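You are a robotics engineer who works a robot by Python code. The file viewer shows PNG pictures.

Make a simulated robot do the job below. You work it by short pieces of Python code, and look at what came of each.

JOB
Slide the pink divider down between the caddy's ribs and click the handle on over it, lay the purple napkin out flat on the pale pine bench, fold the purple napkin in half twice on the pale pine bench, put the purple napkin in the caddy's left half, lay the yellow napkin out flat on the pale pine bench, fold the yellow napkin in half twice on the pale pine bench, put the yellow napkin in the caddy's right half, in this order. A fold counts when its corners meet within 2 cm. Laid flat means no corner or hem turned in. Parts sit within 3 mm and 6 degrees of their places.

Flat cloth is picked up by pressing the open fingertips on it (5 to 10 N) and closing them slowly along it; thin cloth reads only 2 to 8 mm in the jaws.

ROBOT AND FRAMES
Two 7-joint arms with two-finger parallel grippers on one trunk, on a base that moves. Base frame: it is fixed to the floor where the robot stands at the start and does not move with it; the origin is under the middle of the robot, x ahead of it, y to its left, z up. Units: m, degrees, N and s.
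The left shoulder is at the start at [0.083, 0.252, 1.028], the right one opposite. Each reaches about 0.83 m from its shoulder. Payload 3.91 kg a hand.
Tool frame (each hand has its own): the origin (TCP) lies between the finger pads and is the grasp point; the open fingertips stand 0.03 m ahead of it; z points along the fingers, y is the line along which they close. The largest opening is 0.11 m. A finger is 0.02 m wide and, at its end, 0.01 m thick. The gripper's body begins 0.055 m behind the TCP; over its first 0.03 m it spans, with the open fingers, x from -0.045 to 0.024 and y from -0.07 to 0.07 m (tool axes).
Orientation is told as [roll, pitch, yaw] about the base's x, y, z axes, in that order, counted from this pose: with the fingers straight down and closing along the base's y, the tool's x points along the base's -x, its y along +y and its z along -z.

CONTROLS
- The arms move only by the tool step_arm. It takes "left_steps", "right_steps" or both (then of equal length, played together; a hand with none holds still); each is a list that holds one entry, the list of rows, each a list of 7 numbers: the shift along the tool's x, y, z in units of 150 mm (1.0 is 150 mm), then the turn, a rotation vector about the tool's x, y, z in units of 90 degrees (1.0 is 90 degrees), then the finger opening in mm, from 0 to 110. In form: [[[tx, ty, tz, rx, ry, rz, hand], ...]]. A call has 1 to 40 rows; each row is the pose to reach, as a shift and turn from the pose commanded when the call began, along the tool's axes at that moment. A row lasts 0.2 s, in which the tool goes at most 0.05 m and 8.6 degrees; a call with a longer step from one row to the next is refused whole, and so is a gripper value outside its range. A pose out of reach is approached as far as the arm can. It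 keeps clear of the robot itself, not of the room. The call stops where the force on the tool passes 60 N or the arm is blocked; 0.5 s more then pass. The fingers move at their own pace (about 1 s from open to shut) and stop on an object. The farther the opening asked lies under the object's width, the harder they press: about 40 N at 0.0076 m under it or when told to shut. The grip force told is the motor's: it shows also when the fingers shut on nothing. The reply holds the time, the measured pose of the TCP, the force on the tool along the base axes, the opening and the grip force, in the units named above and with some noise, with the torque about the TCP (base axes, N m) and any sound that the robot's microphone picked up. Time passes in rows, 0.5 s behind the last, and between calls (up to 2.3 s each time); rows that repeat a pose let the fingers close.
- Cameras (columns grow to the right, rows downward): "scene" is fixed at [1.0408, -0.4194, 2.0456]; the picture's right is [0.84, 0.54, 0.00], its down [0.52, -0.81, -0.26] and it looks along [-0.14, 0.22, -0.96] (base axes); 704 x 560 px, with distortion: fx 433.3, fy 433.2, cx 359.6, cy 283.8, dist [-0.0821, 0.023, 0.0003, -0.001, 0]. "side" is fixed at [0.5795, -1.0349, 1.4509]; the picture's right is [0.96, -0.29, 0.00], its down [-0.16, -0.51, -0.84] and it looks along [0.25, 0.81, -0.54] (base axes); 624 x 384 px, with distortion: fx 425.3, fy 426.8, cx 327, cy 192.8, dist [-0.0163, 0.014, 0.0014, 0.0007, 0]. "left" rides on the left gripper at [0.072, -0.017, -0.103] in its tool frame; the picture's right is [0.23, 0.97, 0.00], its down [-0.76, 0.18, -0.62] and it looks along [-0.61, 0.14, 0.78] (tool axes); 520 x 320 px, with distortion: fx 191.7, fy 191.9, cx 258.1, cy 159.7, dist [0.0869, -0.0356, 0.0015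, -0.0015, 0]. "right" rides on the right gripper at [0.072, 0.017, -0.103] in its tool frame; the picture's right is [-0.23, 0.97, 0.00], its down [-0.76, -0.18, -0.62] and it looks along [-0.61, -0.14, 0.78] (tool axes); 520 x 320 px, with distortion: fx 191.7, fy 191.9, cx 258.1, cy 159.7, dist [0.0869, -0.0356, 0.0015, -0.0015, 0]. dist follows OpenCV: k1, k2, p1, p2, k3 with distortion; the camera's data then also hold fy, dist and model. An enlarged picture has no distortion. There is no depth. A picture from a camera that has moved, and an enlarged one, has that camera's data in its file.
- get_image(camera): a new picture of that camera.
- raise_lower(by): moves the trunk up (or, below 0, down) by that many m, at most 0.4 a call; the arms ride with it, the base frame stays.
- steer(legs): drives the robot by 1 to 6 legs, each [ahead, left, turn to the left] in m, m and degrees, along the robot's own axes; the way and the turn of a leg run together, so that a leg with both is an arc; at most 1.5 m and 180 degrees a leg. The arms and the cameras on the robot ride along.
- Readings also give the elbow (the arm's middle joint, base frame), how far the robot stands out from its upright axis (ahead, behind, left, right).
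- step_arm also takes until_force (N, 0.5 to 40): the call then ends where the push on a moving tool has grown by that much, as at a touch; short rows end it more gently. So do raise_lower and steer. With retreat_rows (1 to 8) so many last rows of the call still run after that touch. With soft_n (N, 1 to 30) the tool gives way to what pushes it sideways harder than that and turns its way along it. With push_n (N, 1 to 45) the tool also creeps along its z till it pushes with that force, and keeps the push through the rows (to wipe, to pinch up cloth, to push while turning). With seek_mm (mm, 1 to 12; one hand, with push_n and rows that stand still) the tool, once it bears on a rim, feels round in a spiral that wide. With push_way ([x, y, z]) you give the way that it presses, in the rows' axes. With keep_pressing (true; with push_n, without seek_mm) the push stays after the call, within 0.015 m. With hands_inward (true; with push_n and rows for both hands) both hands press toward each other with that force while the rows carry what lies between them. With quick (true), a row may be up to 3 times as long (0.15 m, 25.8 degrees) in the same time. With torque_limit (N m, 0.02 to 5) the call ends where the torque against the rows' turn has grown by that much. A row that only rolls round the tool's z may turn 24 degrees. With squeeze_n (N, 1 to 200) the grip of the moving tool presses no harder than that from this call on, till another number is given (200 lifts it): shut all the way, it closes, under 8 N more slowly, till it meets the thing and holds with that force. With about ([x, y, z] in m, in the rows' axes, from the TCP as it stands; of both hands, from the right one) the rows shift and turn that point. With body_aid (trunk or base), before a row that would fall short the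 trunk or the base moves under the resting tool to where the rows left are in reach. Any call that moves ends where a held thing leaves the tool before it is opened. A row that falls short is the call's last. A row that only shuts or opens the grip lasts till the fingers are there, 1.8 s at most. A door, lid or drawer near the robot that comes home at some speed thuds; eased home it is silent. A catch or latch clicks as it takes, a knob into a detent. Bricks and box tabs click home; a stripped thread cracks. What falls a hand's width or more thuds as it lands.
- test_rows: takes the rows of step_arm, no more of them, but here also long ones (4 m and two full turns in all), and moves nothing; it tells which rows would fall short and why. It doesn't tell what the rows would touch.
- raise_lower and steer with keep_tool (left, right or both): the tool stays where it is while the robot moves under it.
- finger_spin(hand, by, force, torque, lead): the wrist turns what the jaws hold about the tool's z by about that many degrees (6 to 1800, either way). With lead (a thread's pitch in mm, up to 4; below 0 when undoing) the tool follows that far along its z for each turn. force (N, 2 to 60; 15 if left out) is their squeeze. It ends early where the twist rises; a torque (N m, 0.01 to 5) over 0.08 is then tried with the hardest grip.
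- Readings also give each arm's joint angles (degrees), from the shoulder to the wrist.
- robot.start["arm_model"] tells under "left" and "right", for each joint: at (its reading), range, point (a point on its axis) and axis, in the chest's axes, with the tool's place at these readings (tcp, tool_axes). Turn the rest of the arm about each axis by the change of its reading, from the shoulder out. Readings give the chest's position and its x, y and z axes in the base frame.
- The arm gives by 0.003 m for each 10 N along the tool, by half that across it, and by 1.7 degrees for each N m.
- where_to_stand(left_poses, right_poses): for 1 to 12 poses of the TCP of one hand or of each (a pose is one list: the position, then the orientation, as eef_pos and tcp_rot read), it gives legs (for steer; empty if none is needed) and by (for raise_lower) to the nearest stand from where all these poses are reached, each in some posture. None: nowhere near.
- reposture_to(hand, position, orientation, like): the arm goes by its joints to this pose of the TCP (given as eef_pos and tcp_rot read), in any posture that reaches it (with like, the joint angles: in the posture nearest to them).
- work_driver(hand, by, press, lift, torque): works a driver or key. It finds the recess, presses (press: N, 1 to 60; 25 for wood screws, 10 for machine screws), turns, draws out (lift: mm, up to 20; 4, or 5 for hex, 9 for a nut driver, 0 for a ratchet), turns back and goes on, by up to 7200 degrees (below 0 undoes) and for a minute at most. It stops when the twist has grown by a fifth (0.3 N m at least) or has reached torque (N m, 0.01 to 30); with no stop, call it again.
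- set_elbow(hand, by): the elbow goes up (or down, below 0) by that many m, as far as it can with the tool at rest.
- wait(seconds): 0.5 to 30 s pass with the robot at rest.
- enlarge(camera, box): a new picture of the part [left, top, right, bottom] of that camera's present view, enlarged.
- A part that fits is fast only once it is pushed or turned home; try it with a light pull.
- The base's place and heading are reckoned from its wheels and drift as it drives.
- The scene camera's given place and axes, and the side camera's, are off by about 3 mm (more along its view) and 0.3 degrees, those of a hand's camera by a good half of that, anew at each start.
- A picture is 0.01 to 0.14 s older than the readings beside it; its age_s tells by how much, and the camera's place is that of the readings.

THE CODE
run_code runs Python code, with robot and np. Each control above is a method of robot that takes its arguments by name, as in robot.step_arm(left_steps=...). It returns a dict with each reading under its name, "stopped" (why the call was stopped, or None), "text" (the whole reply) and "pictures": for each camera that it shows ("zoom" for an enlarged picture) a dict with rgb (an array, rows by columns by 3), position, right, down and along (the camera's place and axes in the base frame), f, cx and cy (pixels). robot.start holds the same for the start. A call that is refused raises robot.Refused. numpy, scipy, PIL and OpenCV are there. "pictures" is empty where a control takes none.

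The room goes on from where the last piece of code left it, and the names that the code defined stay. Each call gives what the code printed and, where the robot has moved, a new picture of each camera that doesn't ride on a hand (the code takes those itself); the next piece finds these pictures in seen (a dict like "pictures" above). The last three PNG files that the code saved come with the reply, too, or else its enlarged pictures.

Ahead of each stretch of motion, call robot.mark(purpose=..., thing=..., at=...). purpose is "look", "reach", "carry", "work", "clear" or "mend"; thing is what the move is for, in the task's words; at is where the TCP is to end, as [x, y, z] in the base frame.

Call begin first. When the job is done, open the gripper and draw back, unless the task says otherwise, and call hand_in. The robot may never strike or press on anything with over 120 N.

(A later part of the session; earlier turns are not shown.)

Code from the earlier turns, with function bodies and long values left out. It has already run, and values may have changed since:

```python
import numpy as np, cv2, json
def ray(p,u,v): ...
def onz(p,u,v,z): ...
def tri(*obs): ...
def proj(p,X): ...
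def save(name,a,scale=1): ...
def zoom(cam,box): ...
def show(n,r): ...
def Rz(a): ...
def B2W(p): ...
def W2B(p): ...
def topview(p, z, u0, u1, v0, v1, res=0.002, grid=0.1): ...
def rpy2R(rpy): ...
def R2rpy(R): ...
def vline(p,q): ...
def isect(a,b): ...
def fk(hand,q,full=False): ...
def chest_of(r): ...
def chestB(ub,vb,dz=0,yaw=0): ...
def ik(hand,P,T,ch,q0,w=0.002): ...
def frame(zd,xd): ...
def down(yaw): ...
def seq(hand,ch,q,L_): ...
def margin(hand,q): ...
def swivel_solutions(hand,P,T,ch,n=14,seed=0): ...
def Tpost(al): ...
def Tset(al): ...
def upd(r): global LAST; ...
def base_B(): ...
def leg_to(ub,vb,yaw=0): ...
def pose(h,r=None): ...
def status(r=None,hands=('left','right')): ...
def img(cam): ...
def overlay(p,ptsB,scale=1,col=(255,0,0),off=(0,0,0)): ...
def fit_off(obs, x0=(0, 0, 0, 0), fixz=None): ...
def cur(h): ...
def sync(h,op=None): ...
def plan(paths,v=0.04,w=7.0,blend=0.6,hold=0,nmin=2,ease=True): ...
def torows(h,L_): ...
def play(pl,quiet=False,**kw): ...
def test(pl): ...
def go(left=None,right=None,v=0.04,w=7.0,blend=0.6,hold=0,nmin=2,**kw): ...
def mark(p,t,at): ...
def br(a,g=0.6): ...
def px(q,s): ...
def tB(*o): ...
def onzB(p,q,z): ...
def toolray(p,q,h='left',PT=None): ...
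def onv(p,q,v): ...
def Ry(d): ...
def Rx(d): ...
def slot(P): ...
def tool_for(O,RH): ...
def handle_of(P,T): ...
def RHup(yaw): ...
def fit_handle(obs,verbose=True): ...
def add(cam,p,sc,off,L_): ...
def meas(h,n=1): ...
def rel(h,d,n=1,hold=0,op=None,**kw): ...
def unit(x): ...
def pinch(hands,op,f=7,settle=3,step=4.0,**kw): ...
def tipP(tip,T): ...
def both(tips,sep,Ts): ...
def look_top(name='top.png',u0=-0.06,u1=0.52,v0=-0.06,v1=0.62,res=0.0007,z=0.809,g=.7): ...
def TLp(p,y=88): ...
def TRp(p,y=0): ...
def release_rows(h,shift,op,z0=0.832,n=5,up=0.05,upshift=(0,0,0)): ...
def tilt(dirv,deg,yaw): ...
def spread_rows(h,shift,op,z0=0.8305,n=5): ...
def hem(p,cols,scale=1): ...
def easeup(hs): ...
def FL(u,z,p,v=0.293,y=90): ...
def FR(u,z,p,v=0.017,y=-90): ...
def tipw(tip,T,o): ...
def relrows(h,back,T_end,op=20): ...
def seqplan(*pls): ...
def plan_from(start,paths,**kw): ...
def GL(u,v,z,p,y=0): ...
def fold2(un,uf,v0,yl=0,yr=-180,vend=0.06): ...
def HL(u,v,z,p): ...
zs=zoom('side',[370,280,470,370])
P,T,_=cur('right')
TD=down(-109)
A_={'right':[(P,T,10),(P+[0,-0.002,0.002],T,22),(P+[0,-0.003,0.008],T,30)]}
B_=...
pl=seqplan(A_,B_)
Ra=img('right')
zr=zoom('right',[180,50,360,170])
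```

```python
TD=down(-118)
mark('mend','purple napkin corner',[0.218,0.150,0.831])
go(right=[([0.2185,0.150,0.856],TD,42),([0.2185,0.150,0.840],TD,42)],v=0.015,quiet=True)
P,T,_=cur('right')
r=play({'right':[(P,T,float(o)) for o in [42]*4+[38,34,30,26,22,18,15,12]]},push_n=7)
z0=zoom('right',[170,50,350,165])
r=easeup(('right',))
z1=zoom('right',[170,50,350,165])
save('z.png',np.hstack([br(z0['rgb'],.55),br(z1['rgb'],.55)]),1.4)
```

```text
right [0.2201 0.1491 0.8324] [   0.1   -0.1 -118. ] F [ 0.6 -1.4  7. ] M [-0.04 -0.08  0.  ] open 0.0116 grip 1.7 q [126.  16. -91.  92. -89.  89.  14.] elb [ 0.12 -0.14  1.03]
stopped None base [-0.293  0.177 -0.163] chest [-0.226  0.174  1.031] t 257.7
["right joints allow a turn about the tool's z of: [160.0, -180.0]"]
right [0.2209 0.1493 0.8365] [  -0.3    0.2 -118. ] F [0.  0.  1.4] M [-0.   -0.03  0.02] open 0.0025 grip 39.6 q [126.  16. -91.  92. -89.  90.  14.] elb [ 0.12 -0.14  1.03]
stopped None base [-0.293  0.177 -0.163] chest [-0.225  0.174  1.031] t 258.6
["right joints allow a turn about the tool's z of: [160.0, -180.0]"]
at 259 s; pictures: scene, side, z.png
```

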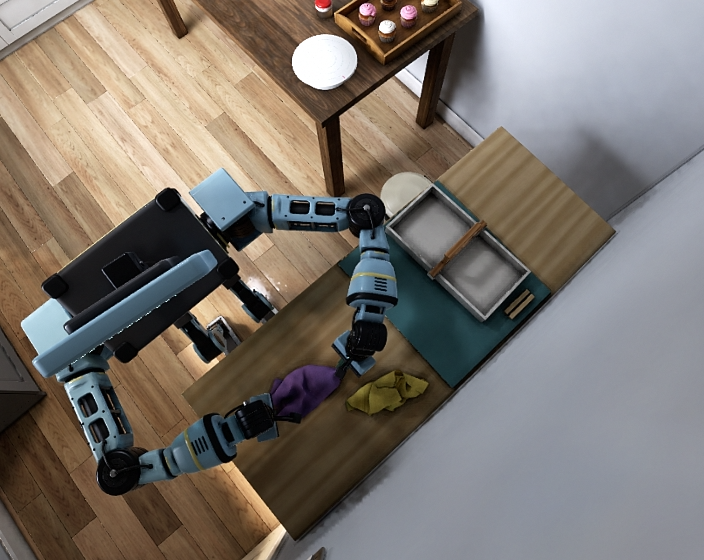

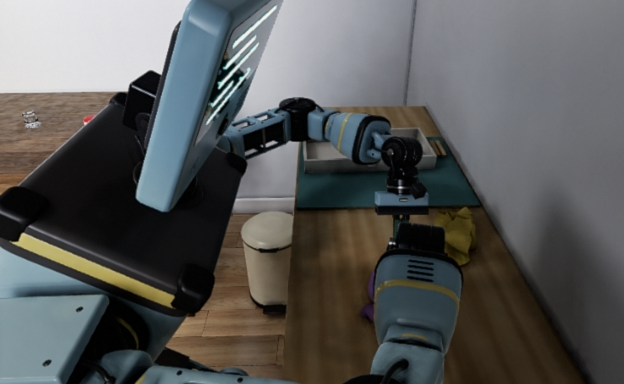

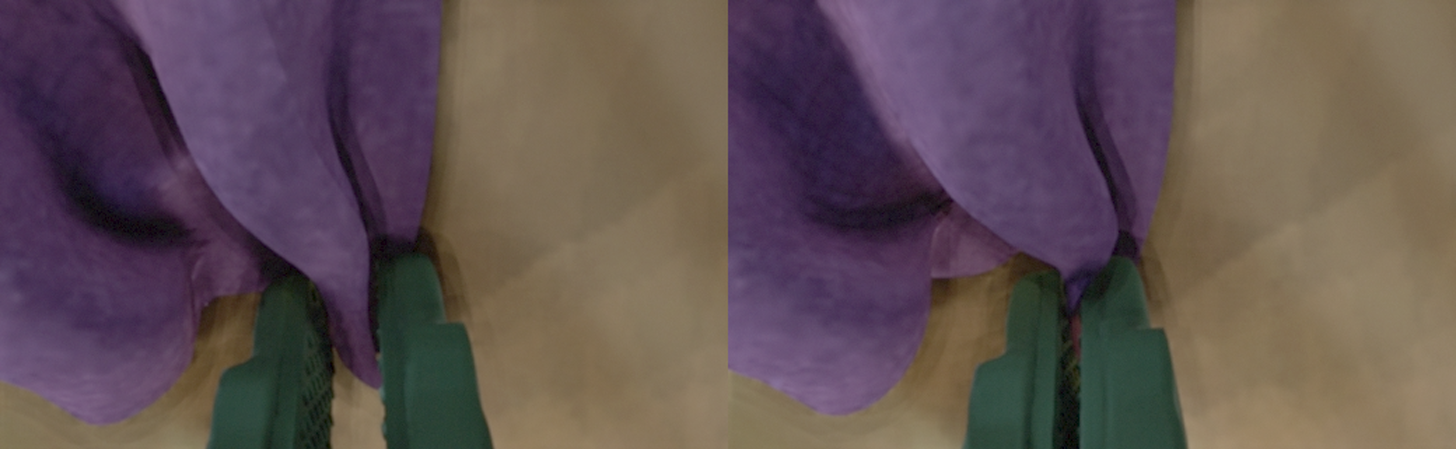

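```python
Lw=[HL(0.25,0.36,0.90,-15),FL(0.26,1.02,-12,0.315),FL(0.30,1.10,-26,0.283),FL(0.315,1.105,-28,0.281)]
Rw=[(tipP([0.23,0.135,0.89],down(-108)),down(-108),0),FR(0.255,1.02,-12,0.06,-95),FR(0.30,1.10,-26,0.019),FR(0.315,1.105,-28,0.016)]
pl=plan({'left':Lw,'right':Rw},v=0.028);test(pl)
mark('mend','purple napkin',Lw[-1][0])
r=play(pl)
La=img('left');Ra=img('right')
save('a.png',np.hstack([br(La['rgb'],.6),br(Ra['rgb'],.6)]),1.5)
zs=zoom('scene',[200,350,380,540]);save('c.png',br(zs['rgb'],.55))
zs=zoom('side',[360,150,560,384]);save('s.png',br(zs['rgb'],.55),1.3)
```

```text
15 rows: every row is in reach
left [0.3022 0.2776 1.1248] [-27.8  -0.4  89.7] F [-0.1 -1.  -0.1] M [-0.01  0.02 -0.01] open 0.0022 grip 39.7 q [155.  22. -87.  82. -88.  95. -31.] elb [0.07 0.52 1.19]
right [0.3021 0.0134 1.1279] [ 27.8  -0.1 -90.1] F [-0.4  0.4  0.6] M [-0.05  0.05 -0.02] open 0.0025 grip 39.8 q [150.  30. -78.  85. -93. 100. -35.] elb [ 0.06 -0.22  1.16]
stopped None base [-0.293  0.178 -0.163] chest [-0.226  0.174  1.034] t 262.1
["left joints allow a turn about the tool's z of: [140.0, -200.0]", "right joints allow a turn about the tool's z of: [210.0, -130.0]"]
at 263 s; pictures: scene, side, a.png, c.png, s.png
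```

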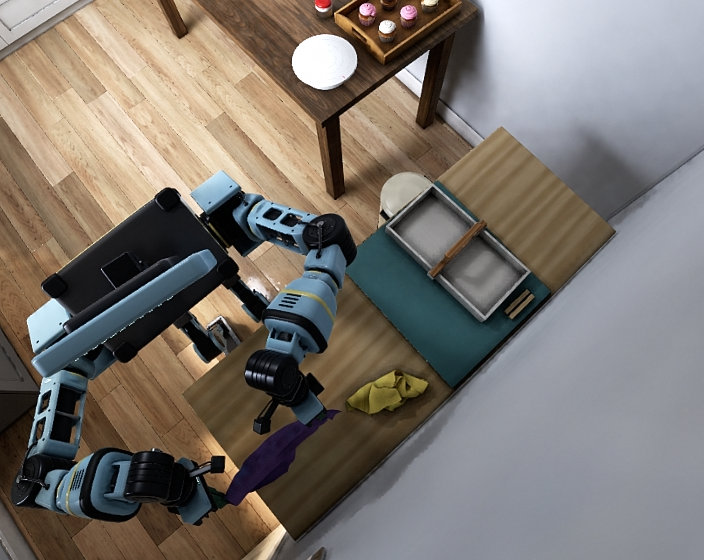

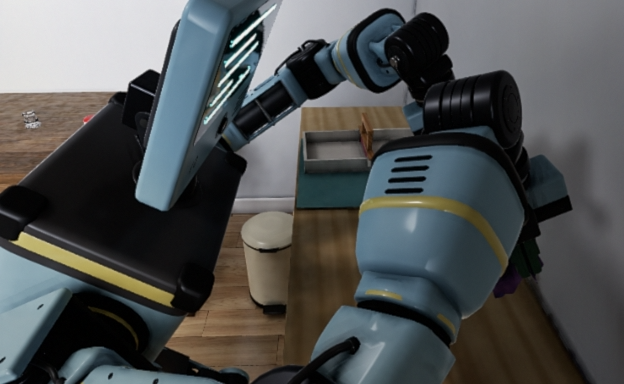

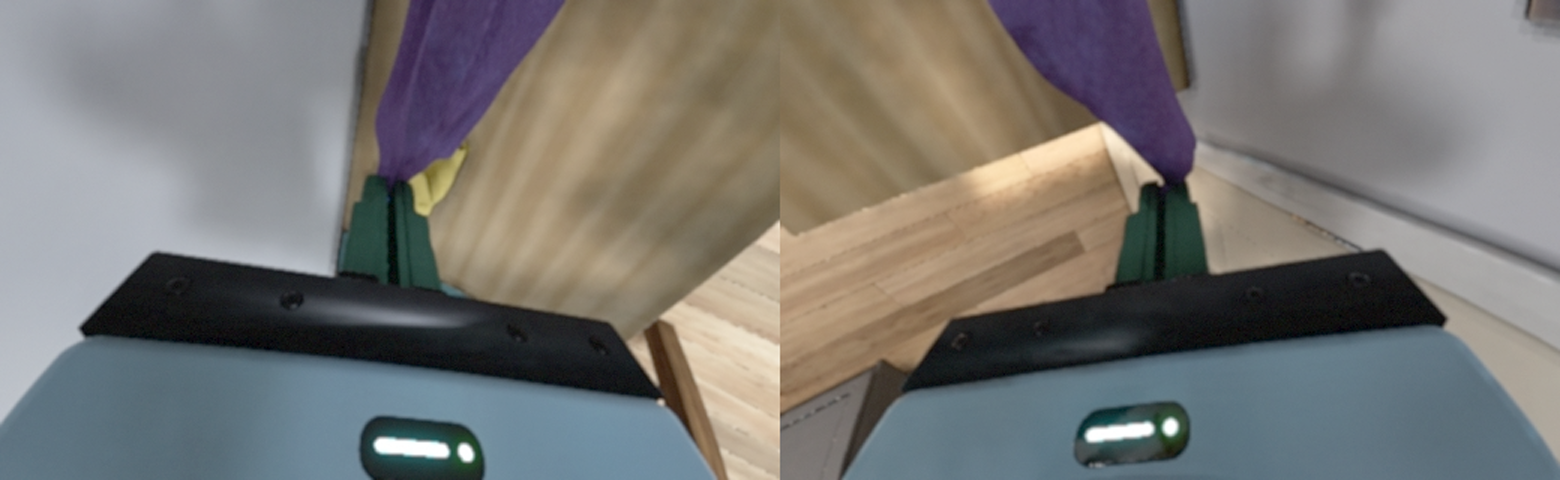

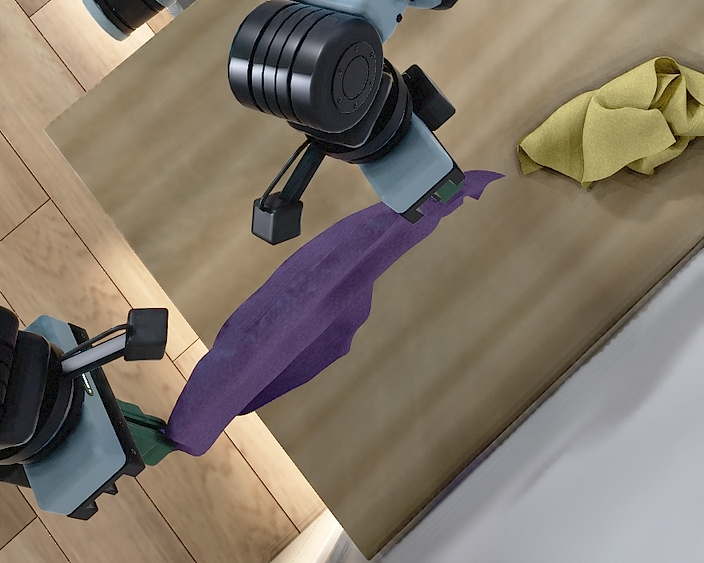

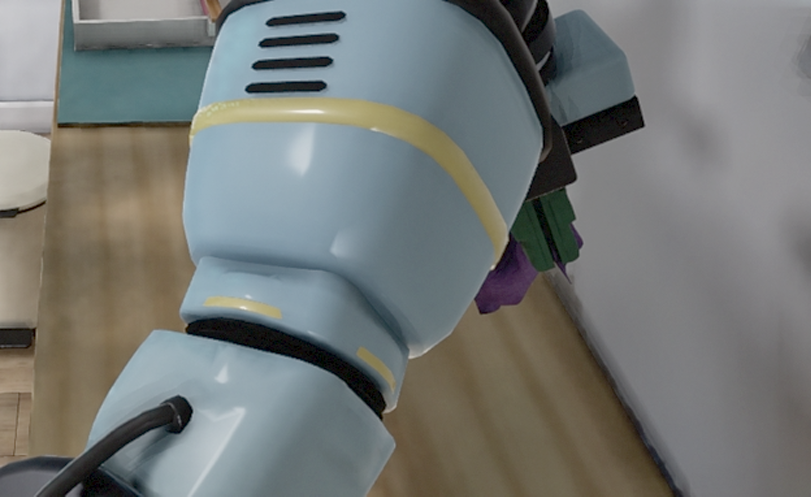

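```python
ws=[(0.345,1.095,-28),(0.335,1.06,-28),(0.29,1.02,-26),(0.20,0.945,-16),(0.125,0.90,-8),(0.095,0.892,-5)]
Lw=[FL(u,z,p,0.284) for u,z,p in ws];Rw=[FR(u,z,p,0.014) for u,z,p in ws]
pl=plan({'left':Lw,'right':Rw},v=0.024);test(pl)
mark('work','purple napkin, first fold',Lw[-1][0])
r=play(pl)
La=img('left');Ra=img('right')
save('a.png',np.hstack([br(La['rgb'],.6),br(Ra['rgb'],.6)]),1.5)
p=look_top(u0=0.0,u1=0.42,v0=-0.04,v1=0.38,res=0.0005)
```

```text
17 rows: every row is in reach
left [0.0925 0.2823 0.9199] [-4.5 -0.2 89.6] F [-0.4 -0.1  0.2] M [ 0.01 -0.06  0.02] open 0.0022 grip 40.2 q [142.  35. -91. 129. -78.  88.   3.] elb [0.07 0.59 1.11]
right [0.0918 0.0144 0.9175] [  5.    0.2 -90.2] F [-0.5  1.1  0.1] M [-0.01 -0.02  0.01] open 0.0023 grip 39.4 q [134.  45. -82. 133. -81.  95.  -0.] elb [ 0.04 -0.29  1.07]
stopped None base [-0.293  0.177 -0.163] chest [-0.226  0.174  1.036] t 267.2
["left joints allow a turn about the tool's z of: [180.0, -170.0]", "right joints allow a turn about the tool's z of: [170.0, -170.0]"]
at 267 s; pictures: scene, side, a.png, top.png
```

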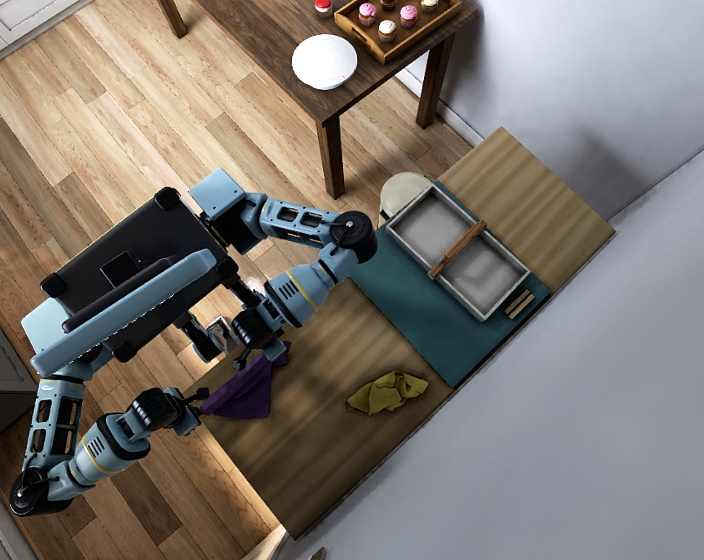

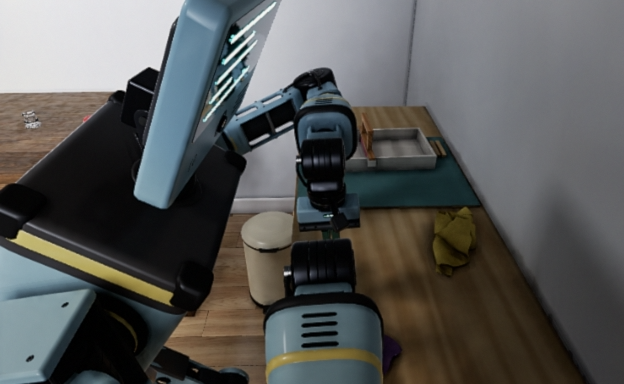

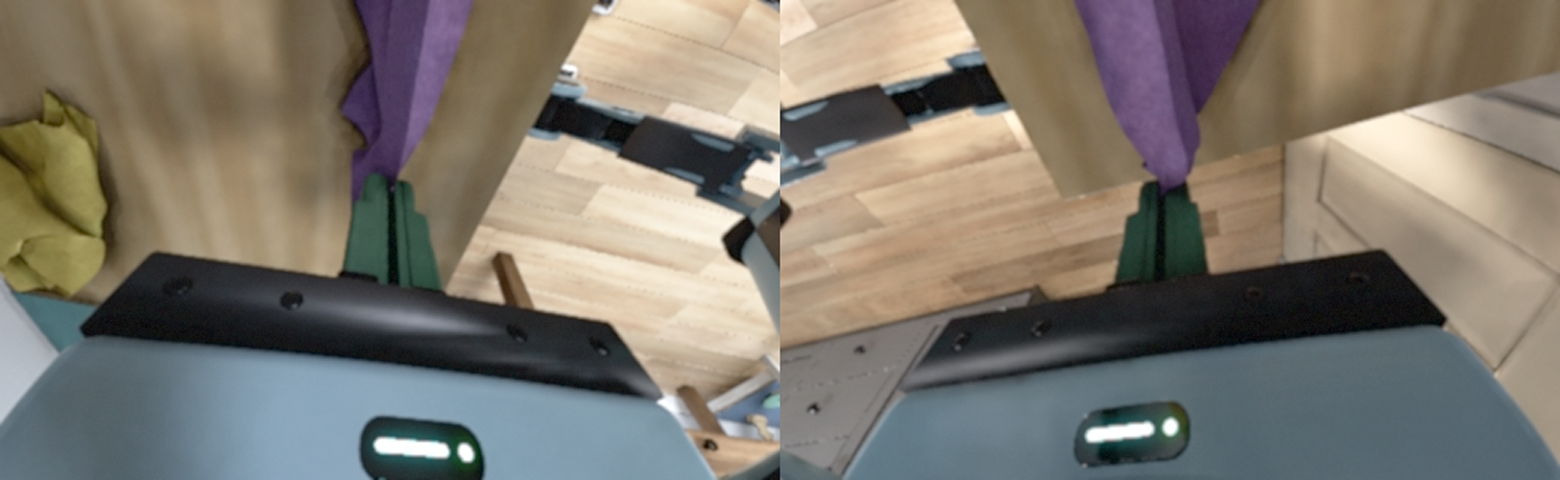

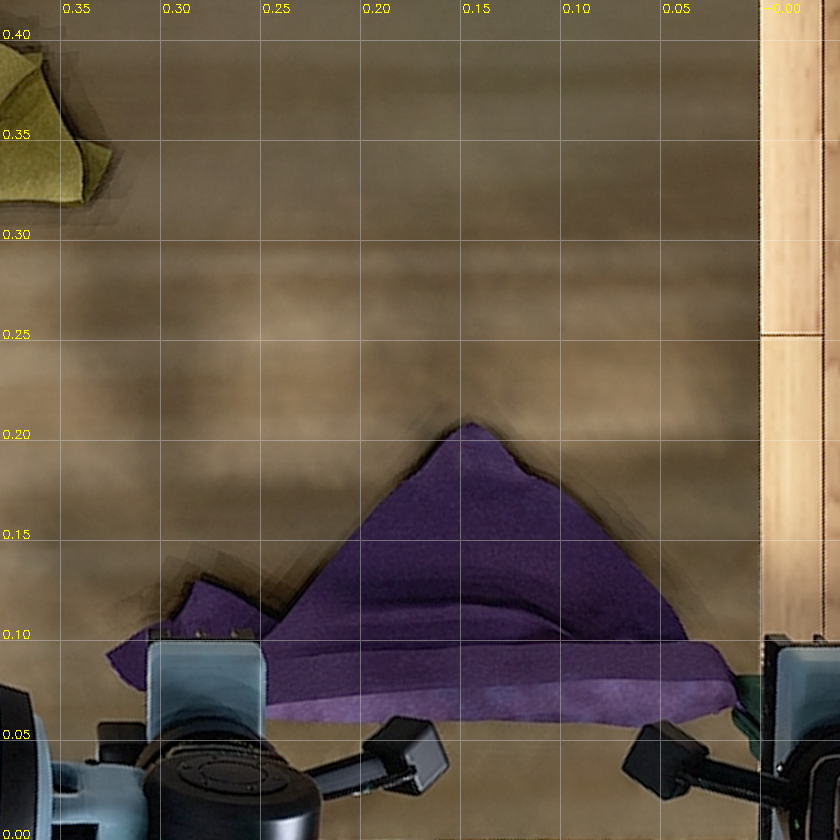

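```python
z1=zoom('left',[190,0,350,150]);save('z1.png',br(z1['rgb'],.5),2)
zs=zoom('scene',[235,320,310,400]);save('c.png',br(zs['rgb'],.45),1.3)
zs=zoom('side',[290,190,420,384]);save('s.png',br(zs['rgb'],.5),2)
```

```text
at 267 s; pictures: z1.png, c.png, s.png
```

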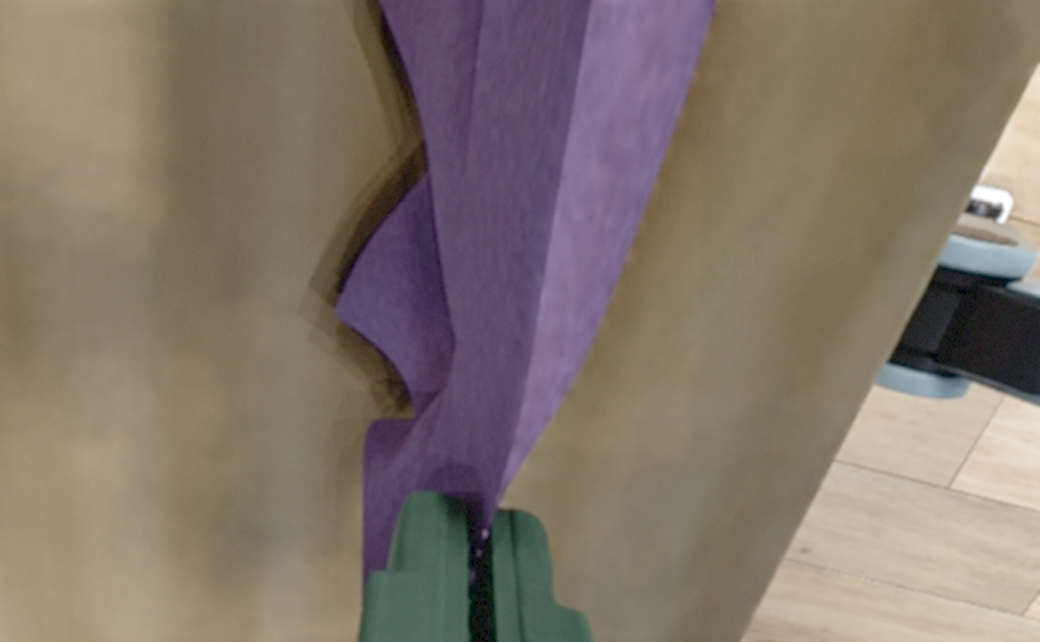

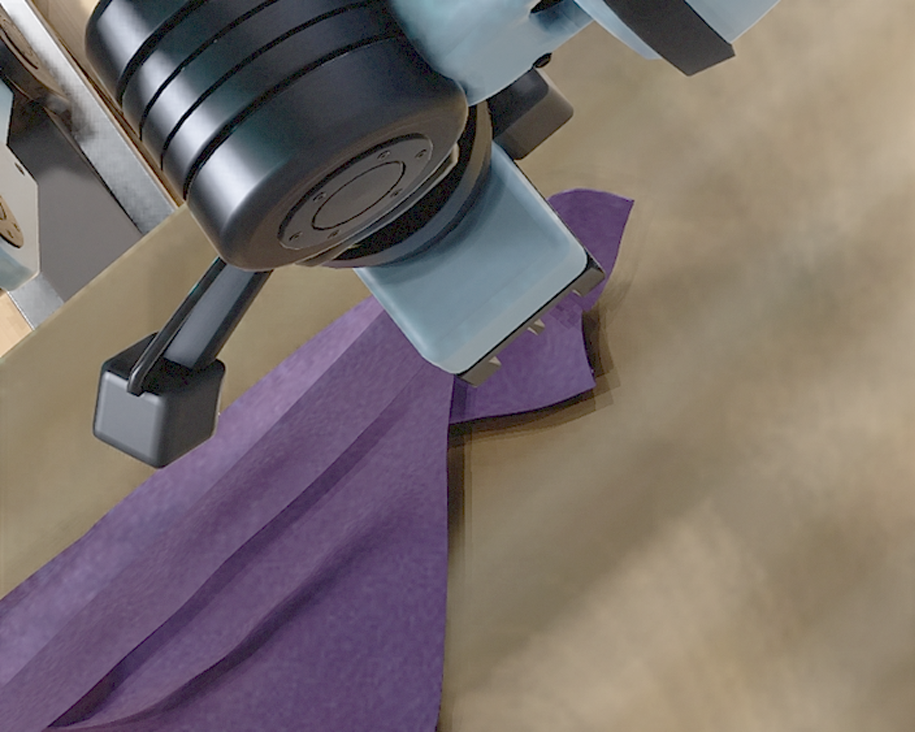

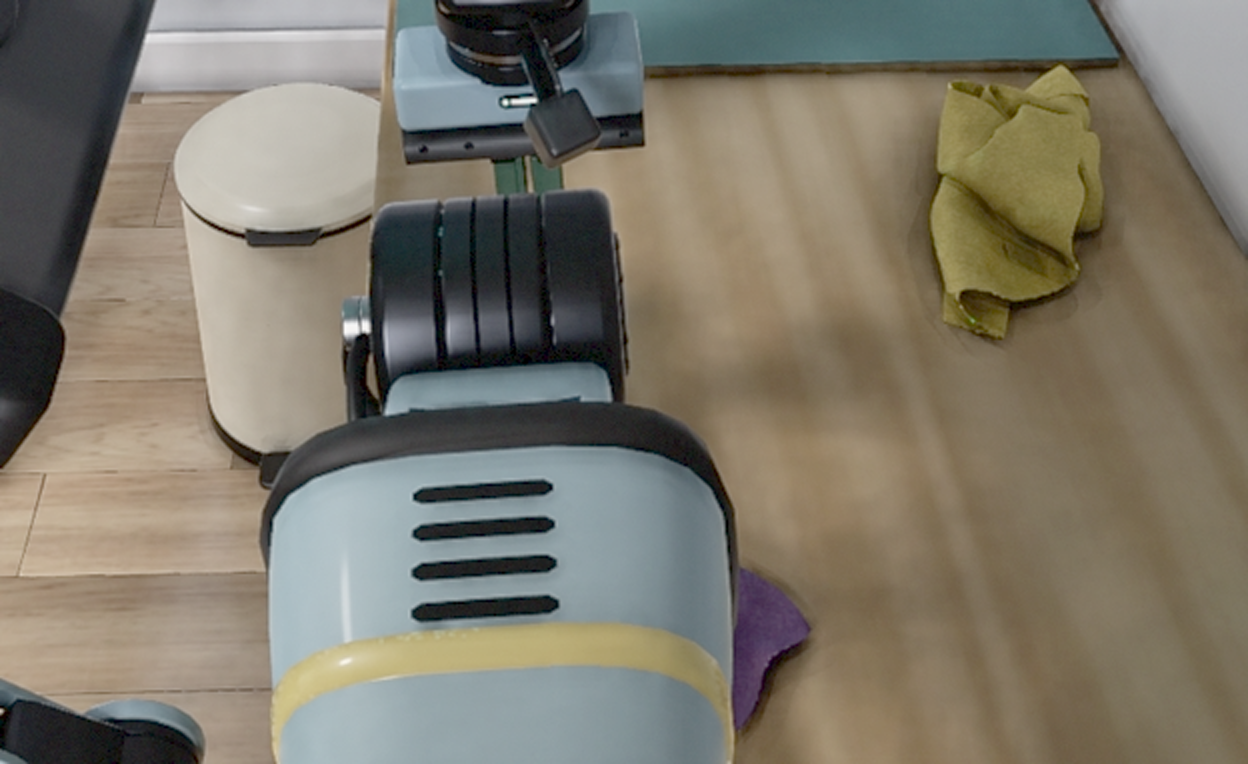

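```python
ws=[(0.09,0.96,-8),(0.075,1.02,-12),(0.085,1.025,-12),(0.12,0.985,-8),(0.21,0.89,-2),(0.27,0.83,0),(0.285,0.808,0)]
Lw=[FL(u,z,p,0.281) for u,z,p in ws];Rw=[FR(u,z,p,0.016) for u,z,p in ws]
pl=plan({'left':Lw,'right':Rw},v=0.026);test(pl)
```

```text
19 rows: every row is in reach
at 267 s; pictures: scene, side
```

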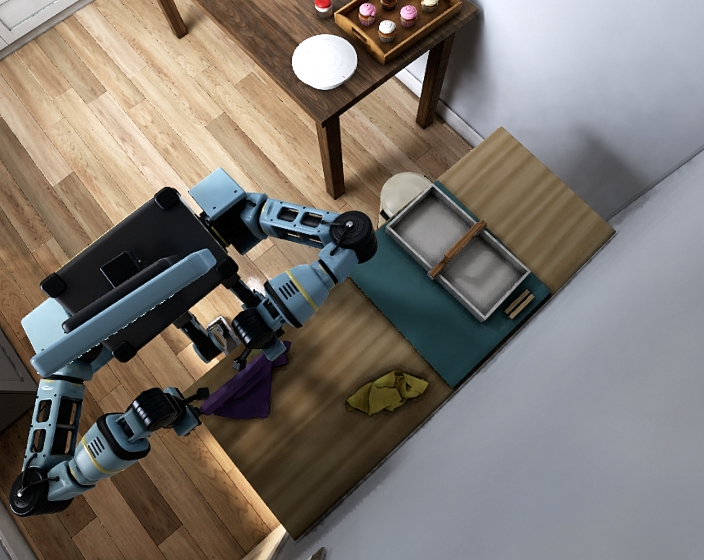

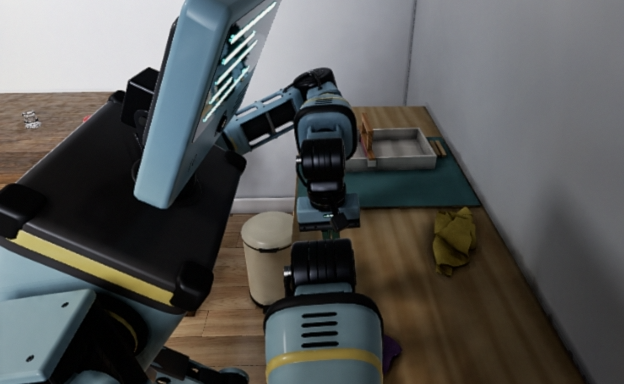

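```python
ws=[(0.088,0.96,-8),(0.07,1.035,-12)]
ws2=[(0.085,1.03,-12),(0.12,0.99,-8),(0.21,0.89,-2),(0.265,0.83,0),(0.285,0.81,0)]
mark('mend','purple napkin',[0.285,0.281,0.84])
go(left=[FL(u,z,p,0.281) for u,z,p in ws],right=[FR(u,z,p,0.016) for u,z,p in ws],v=0.026,quiet=True)
r=go(left=[FL(u,z,p,0.281) for u,z,p in ws2],right=[FR(u,z,p,0.016) for u,z,p in ws2],v=0.026)
La=img('left');Ra=img('right')
save('a.png',np.hstack([br(La['rgb'],.6),br(Ra['rgb'],.6)]),1.5)
p=look_top(u0=0.0,u1=0.42,v0=-0.04,v1=0.38,res=0.0005)
```

```text
left [0.2852 0.2804 0.8356] [ 0.  -0.1 89.5] F [0.3 0.5 3.4] M [-0.02  0.    0.02] open 0.0023 grip 39.7 q [129.  23. -96.  84. -85.  86. -30.] elb [0.1  0.53 1.04]
right [0.2833 0.014  0.8354] [  0.1   0.  -90.2] F [-0.7 -0.9  1.1] M [ 0.01 -0.02  0.01] open 0.0023 grip 39.6 q [124.  32. -88.  89. -91.  91. -33.] elb [ 0.09 -0.23  1.02]
stopped None base [-0.293  0.178 -0.163] chest [-0.226  0.174  1.033] t 273.1
["left joints allow a turn about the tool's z of: [140.0, -200.0]", "right joints allow a turn about the tool's z of: [200.0, -130.0]"]
at 273 s; pictures: scene, side, a.png, top.png
```

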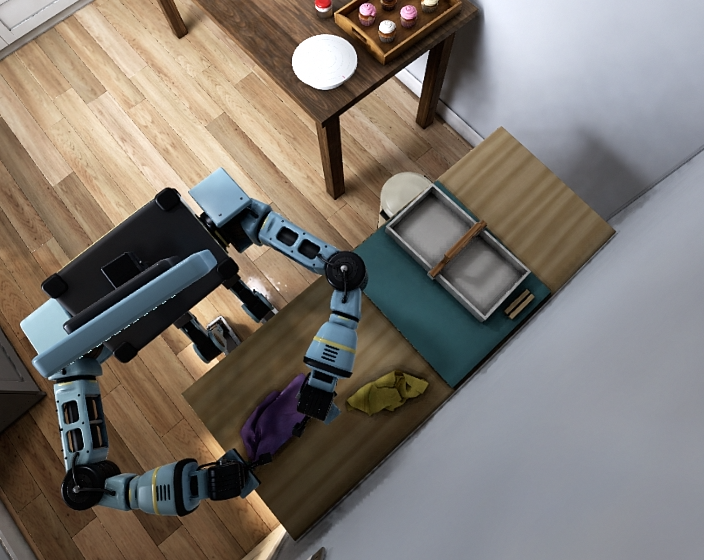

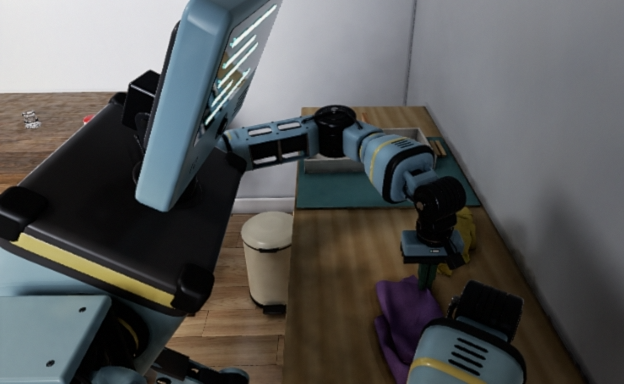

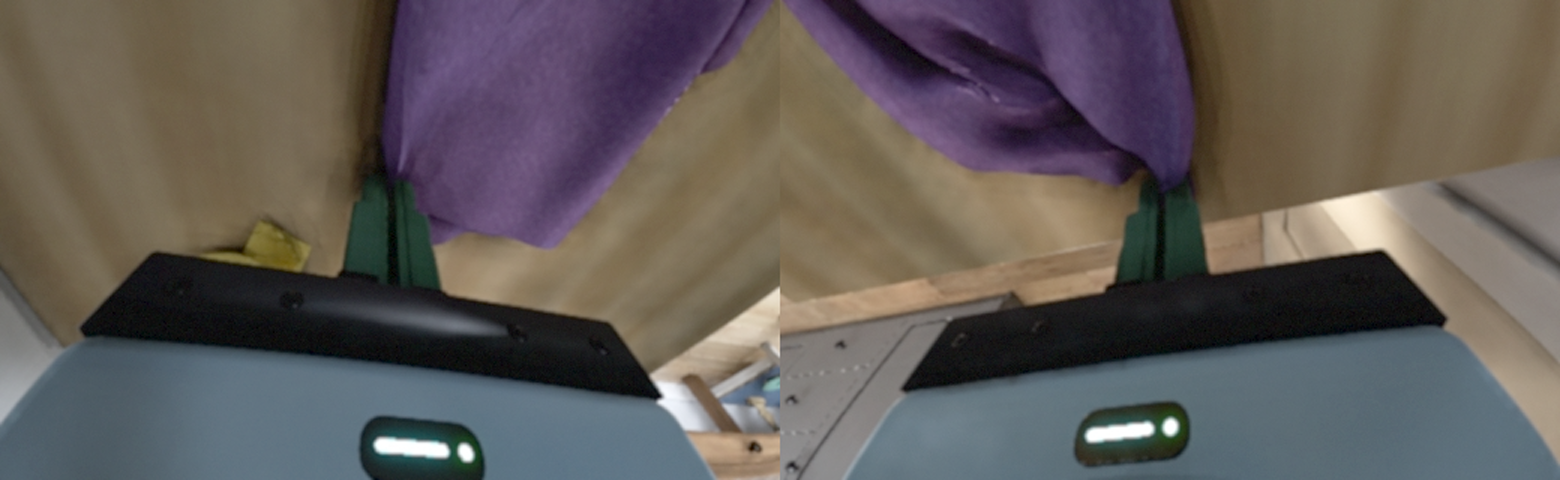

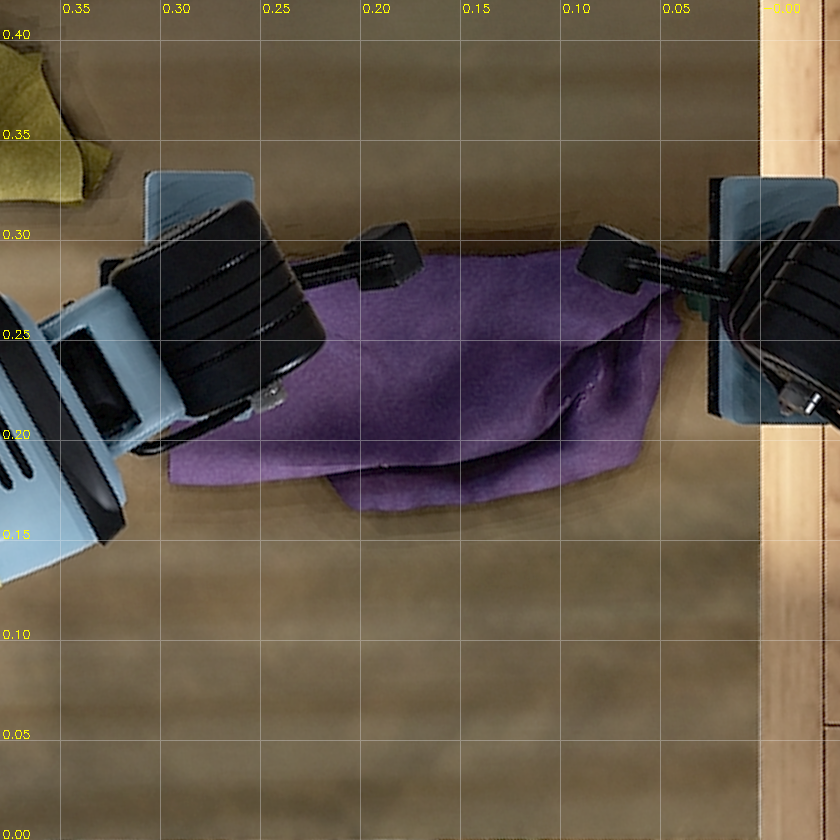

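```python
P,T=pose('left');T=down(90);P=np.array([0.285,0.281,0.840])
mark('mend','purple napkin corner',[0.285,0.267,0.84])
rows=[(P,T,10),(P,T,18),(P,T,26),(P+[0,-0.004,0.001],T,26),(P+[0,-0.010,0.002],T,26),(P+[0,-0.014,0.002],T,26)]
r=play({'left':rows})
z1=zoom('left',[170,40,370,175]);save('z1.png',br(z1['rgb'],.5),2)
zs=zoom('side',[375,250,465,325]);save('s.png',br(zs['rgb'],.5),1.6)
```

```text
left [0.2854 0.2671 0.8369] [ 0.1 -0.1 89.5] F [-0.3  0.3  0.3] M [-0.02 -0.02  0.03] open 0.0261 grip 0.0 q [129.  21. -96.  83. -85.  87. -29.] elb [0.11 0.52 1.04]
stopped None base [-0.293  0.177 -0.163] chest [-0.226  0.174  1.033] t 275.3
["left joints allow a turn about the tool's z of: [140.0, -200.0]"]
at 275 s; pictures: scene, side, z1.png, s.png
```

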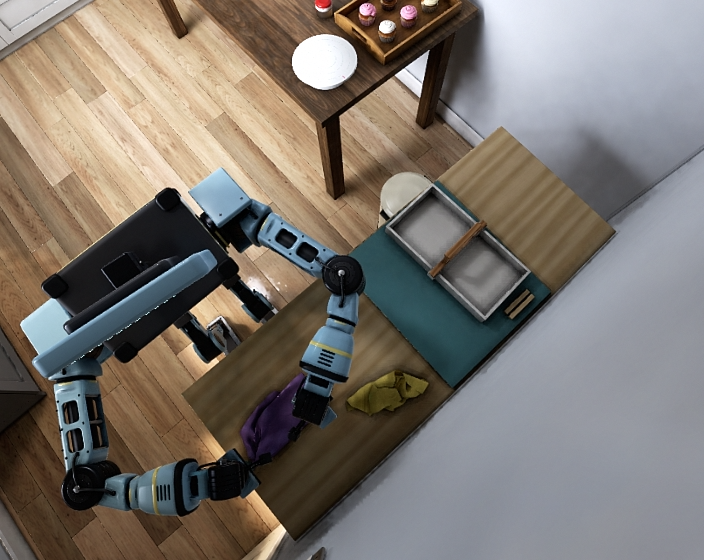

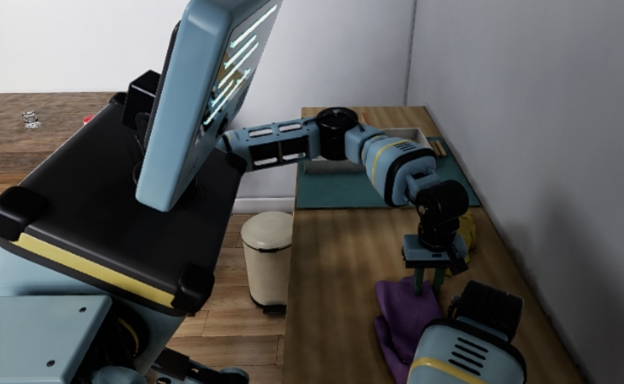

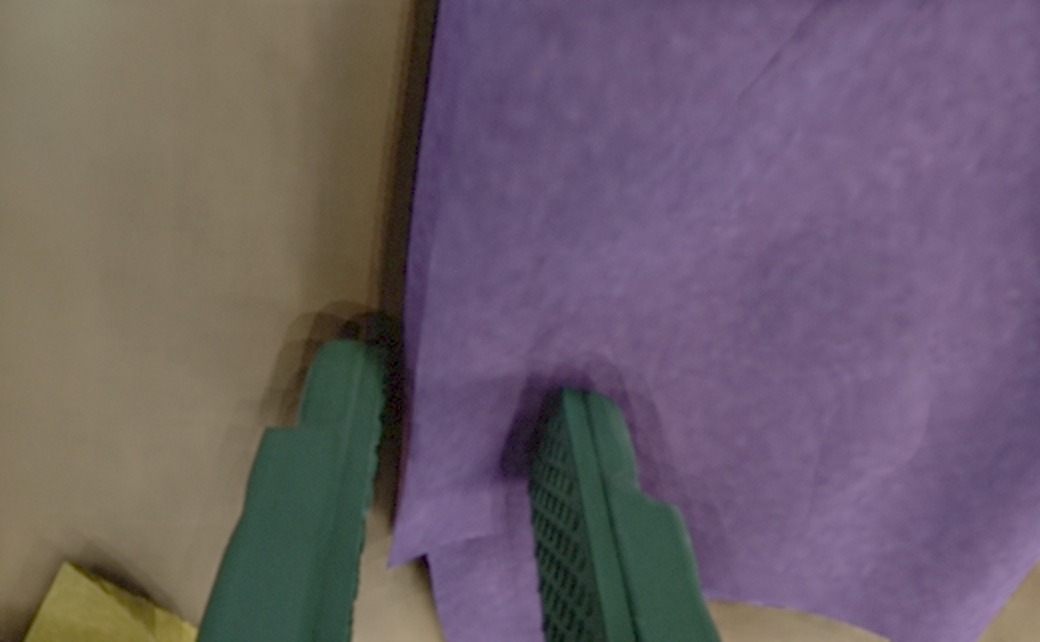

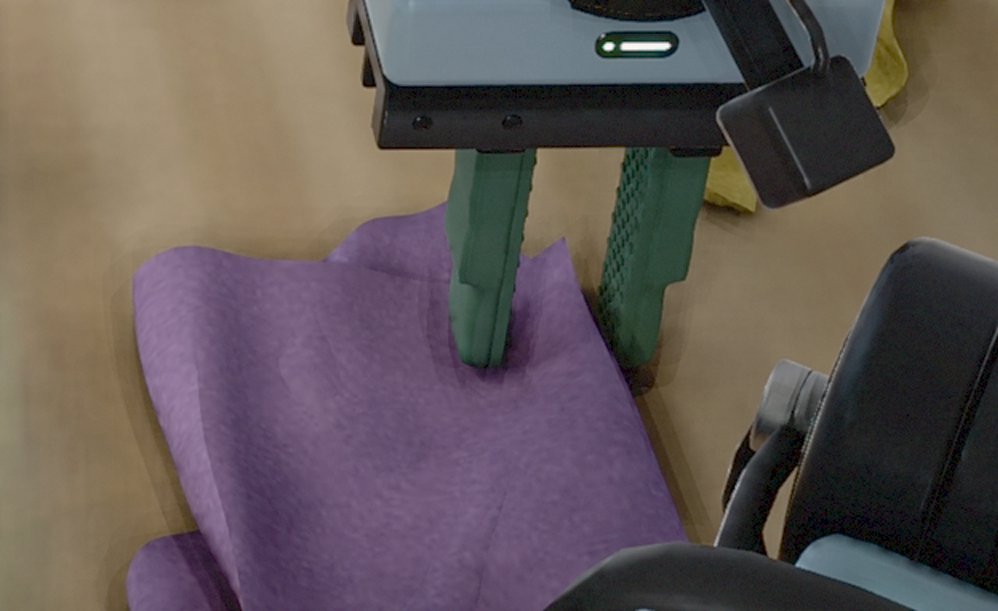

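```python
P,T,_=cur('left');P=P+[0.001,0.002,-0.001]
r=play({'left':[(P,T,20),(P,T,13),(P,T,6),(P,T,0),(P,T,0)]})
ws=[(0.285,0.87,-3)]
r=go(left=[FL(u,z,p,0.270) for u,z,p in ws],right=[FR(u,z,p,0.016) for u,z,p in ws],v=0.02)
La=img('left');Ra=img('right')
save('a.png',np.hstack([br(La['rgb'],.6),br(Ra['rgb'],.6)]),1.5)
zs=zoom('side',[365,220,485,325]);save('s.png',br(zs['rgb'],.5),1.6)
```

```text
left [0.2854 0.2684 0.8359] [ 0.1 -0.1 89.5] F [-0.5 -0.5  0.2] M [-0.02 -0.02  0.01] open 0.0028 grip 40.1 q [129.  22. -96.  83. -85.  87. -30.] elb [0.11 0.52 1.04]
stopped None base [-0.293  0.177 -0.163] chest [-0.226  0.174  1.033] t 281.6
["left joints allow a turn about the tool's z of: [140.0, -200.0]"]
left [0.2819 0.2708 0.8954] [-2.4 -0.4 89.7] F [ 0.5 -0.5  0.2] M [ 0.01 -0.02 -0.04] open 0.0028 grip 39.6 q [135.  22. -94.  85. -83.  90. -28.] elb [0.11 0.53 1.08]
right [0.2817 0.0147 0.8957] [  3.1   0.1 -90.4] F [-0.4  0.7  1.2] M [ 0.02 -0.01  0.01] open 0.0023 grip 40.0 q [129.  32. -86.  90. -88.  95. -31.] elb [ 0.09 -0.23  1.05]
stopped None base [-0.293  0.177 -0.163] chest [-0.226  0.174  1.035] t 283.2
["left joints allow a turn about the tool's z of: [140.0, -200.0]", "right joints allow a turn about the tool's z of: [200.0, -140.0]"]
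at 284 s; pictures: scene, side, a.png, s.png
```

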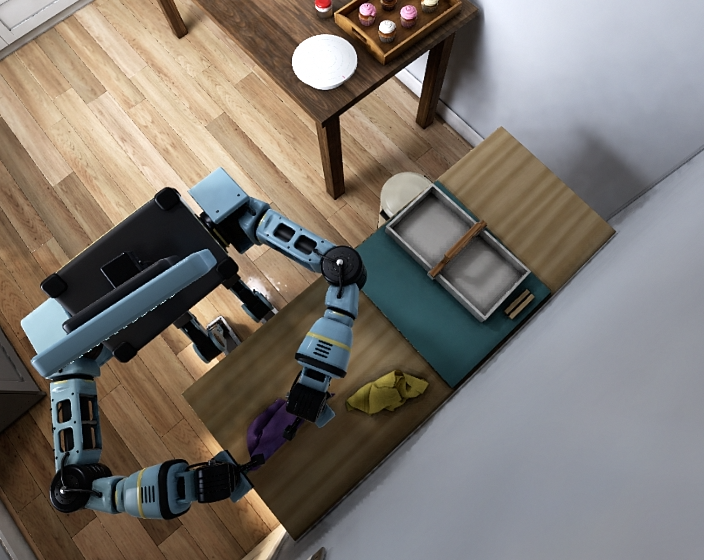

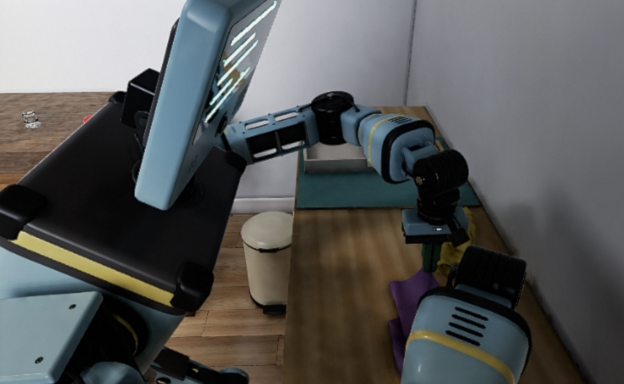

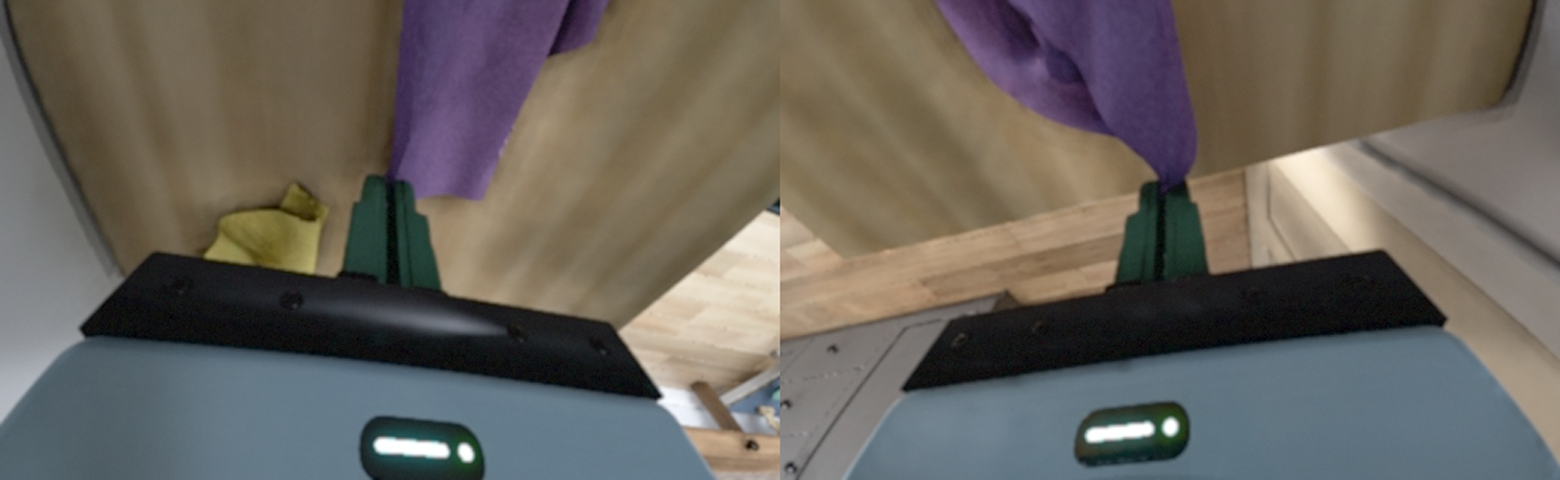

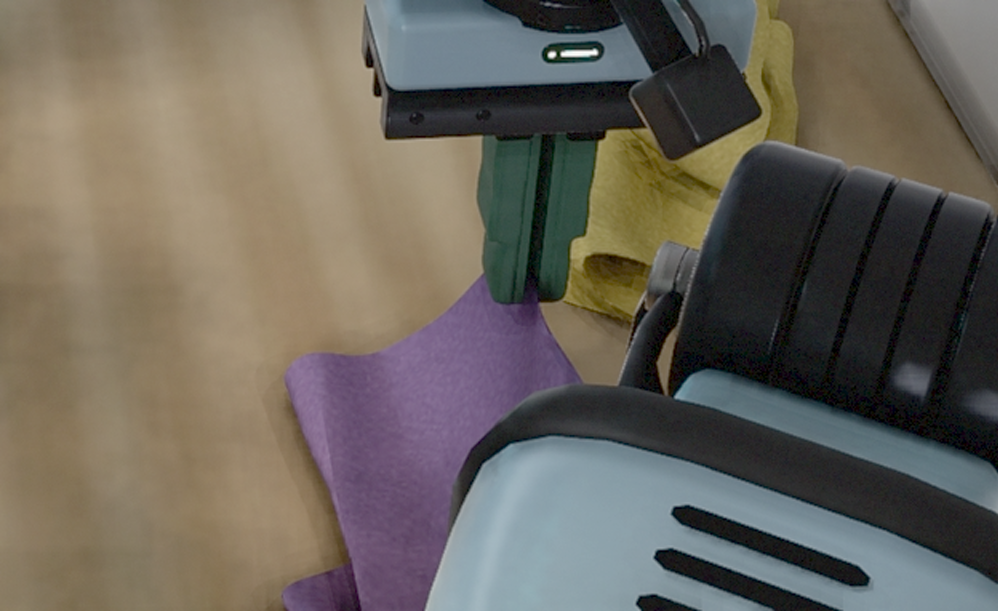

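```python
ws=[(0.28,1.0,-14),(0.30,1.10,-26),(0.315,1.11,-28)]
mark('mend','purple napkin',[0.30,0.272,1.135])
r=go(left=[FL(u,z,p,0.272) for u,z,p in ws],right=[FR(u,z,p,0.016) for u,z,p in ws],v=0.028)
La=img('left');Ra=img('right')
save('a.png',np.hstack([br(La['rgb'],.6),br(Ra['rgb'],.6)]),1.5)
zs=zoom('scene',[200,350,380,540]);save('c.png',br(zs['rgb'],.55))
```

```text
left [0.3032 0.27   1.1321] [-27.6  -0.3  89.7] F [ 0.5 -0.8  0.6] M [-0.03  0.02  0.03] open 0.0028 grip 40.2 q [156.  20. -86.  79. -88.  96. -32.] elb [0.06 0.51 1.19]
right [0.3031 0.0157 1.131 ] [ 27.9   0.1 -90.2] F [ 0.7  0.2 -0.6] M [-0.    0.04  0.  ] open 0.0024 grip 39.7 q [151.  29. -79.  84. -93. 100. -35.] elb [ 0.06 -0.21  1.16]
stopped None base [-0.293  0.178 -0.163] chest [-0.225  0.174  1.03 ] t 286.2
["left joints allow a turn about the tool's z of: [140.0, -200.0]", "right joints allow a turn about the tool's z of: [210.0, -130.0]"]
at 288 s; pictures: scene, side, a.png, c.png
```

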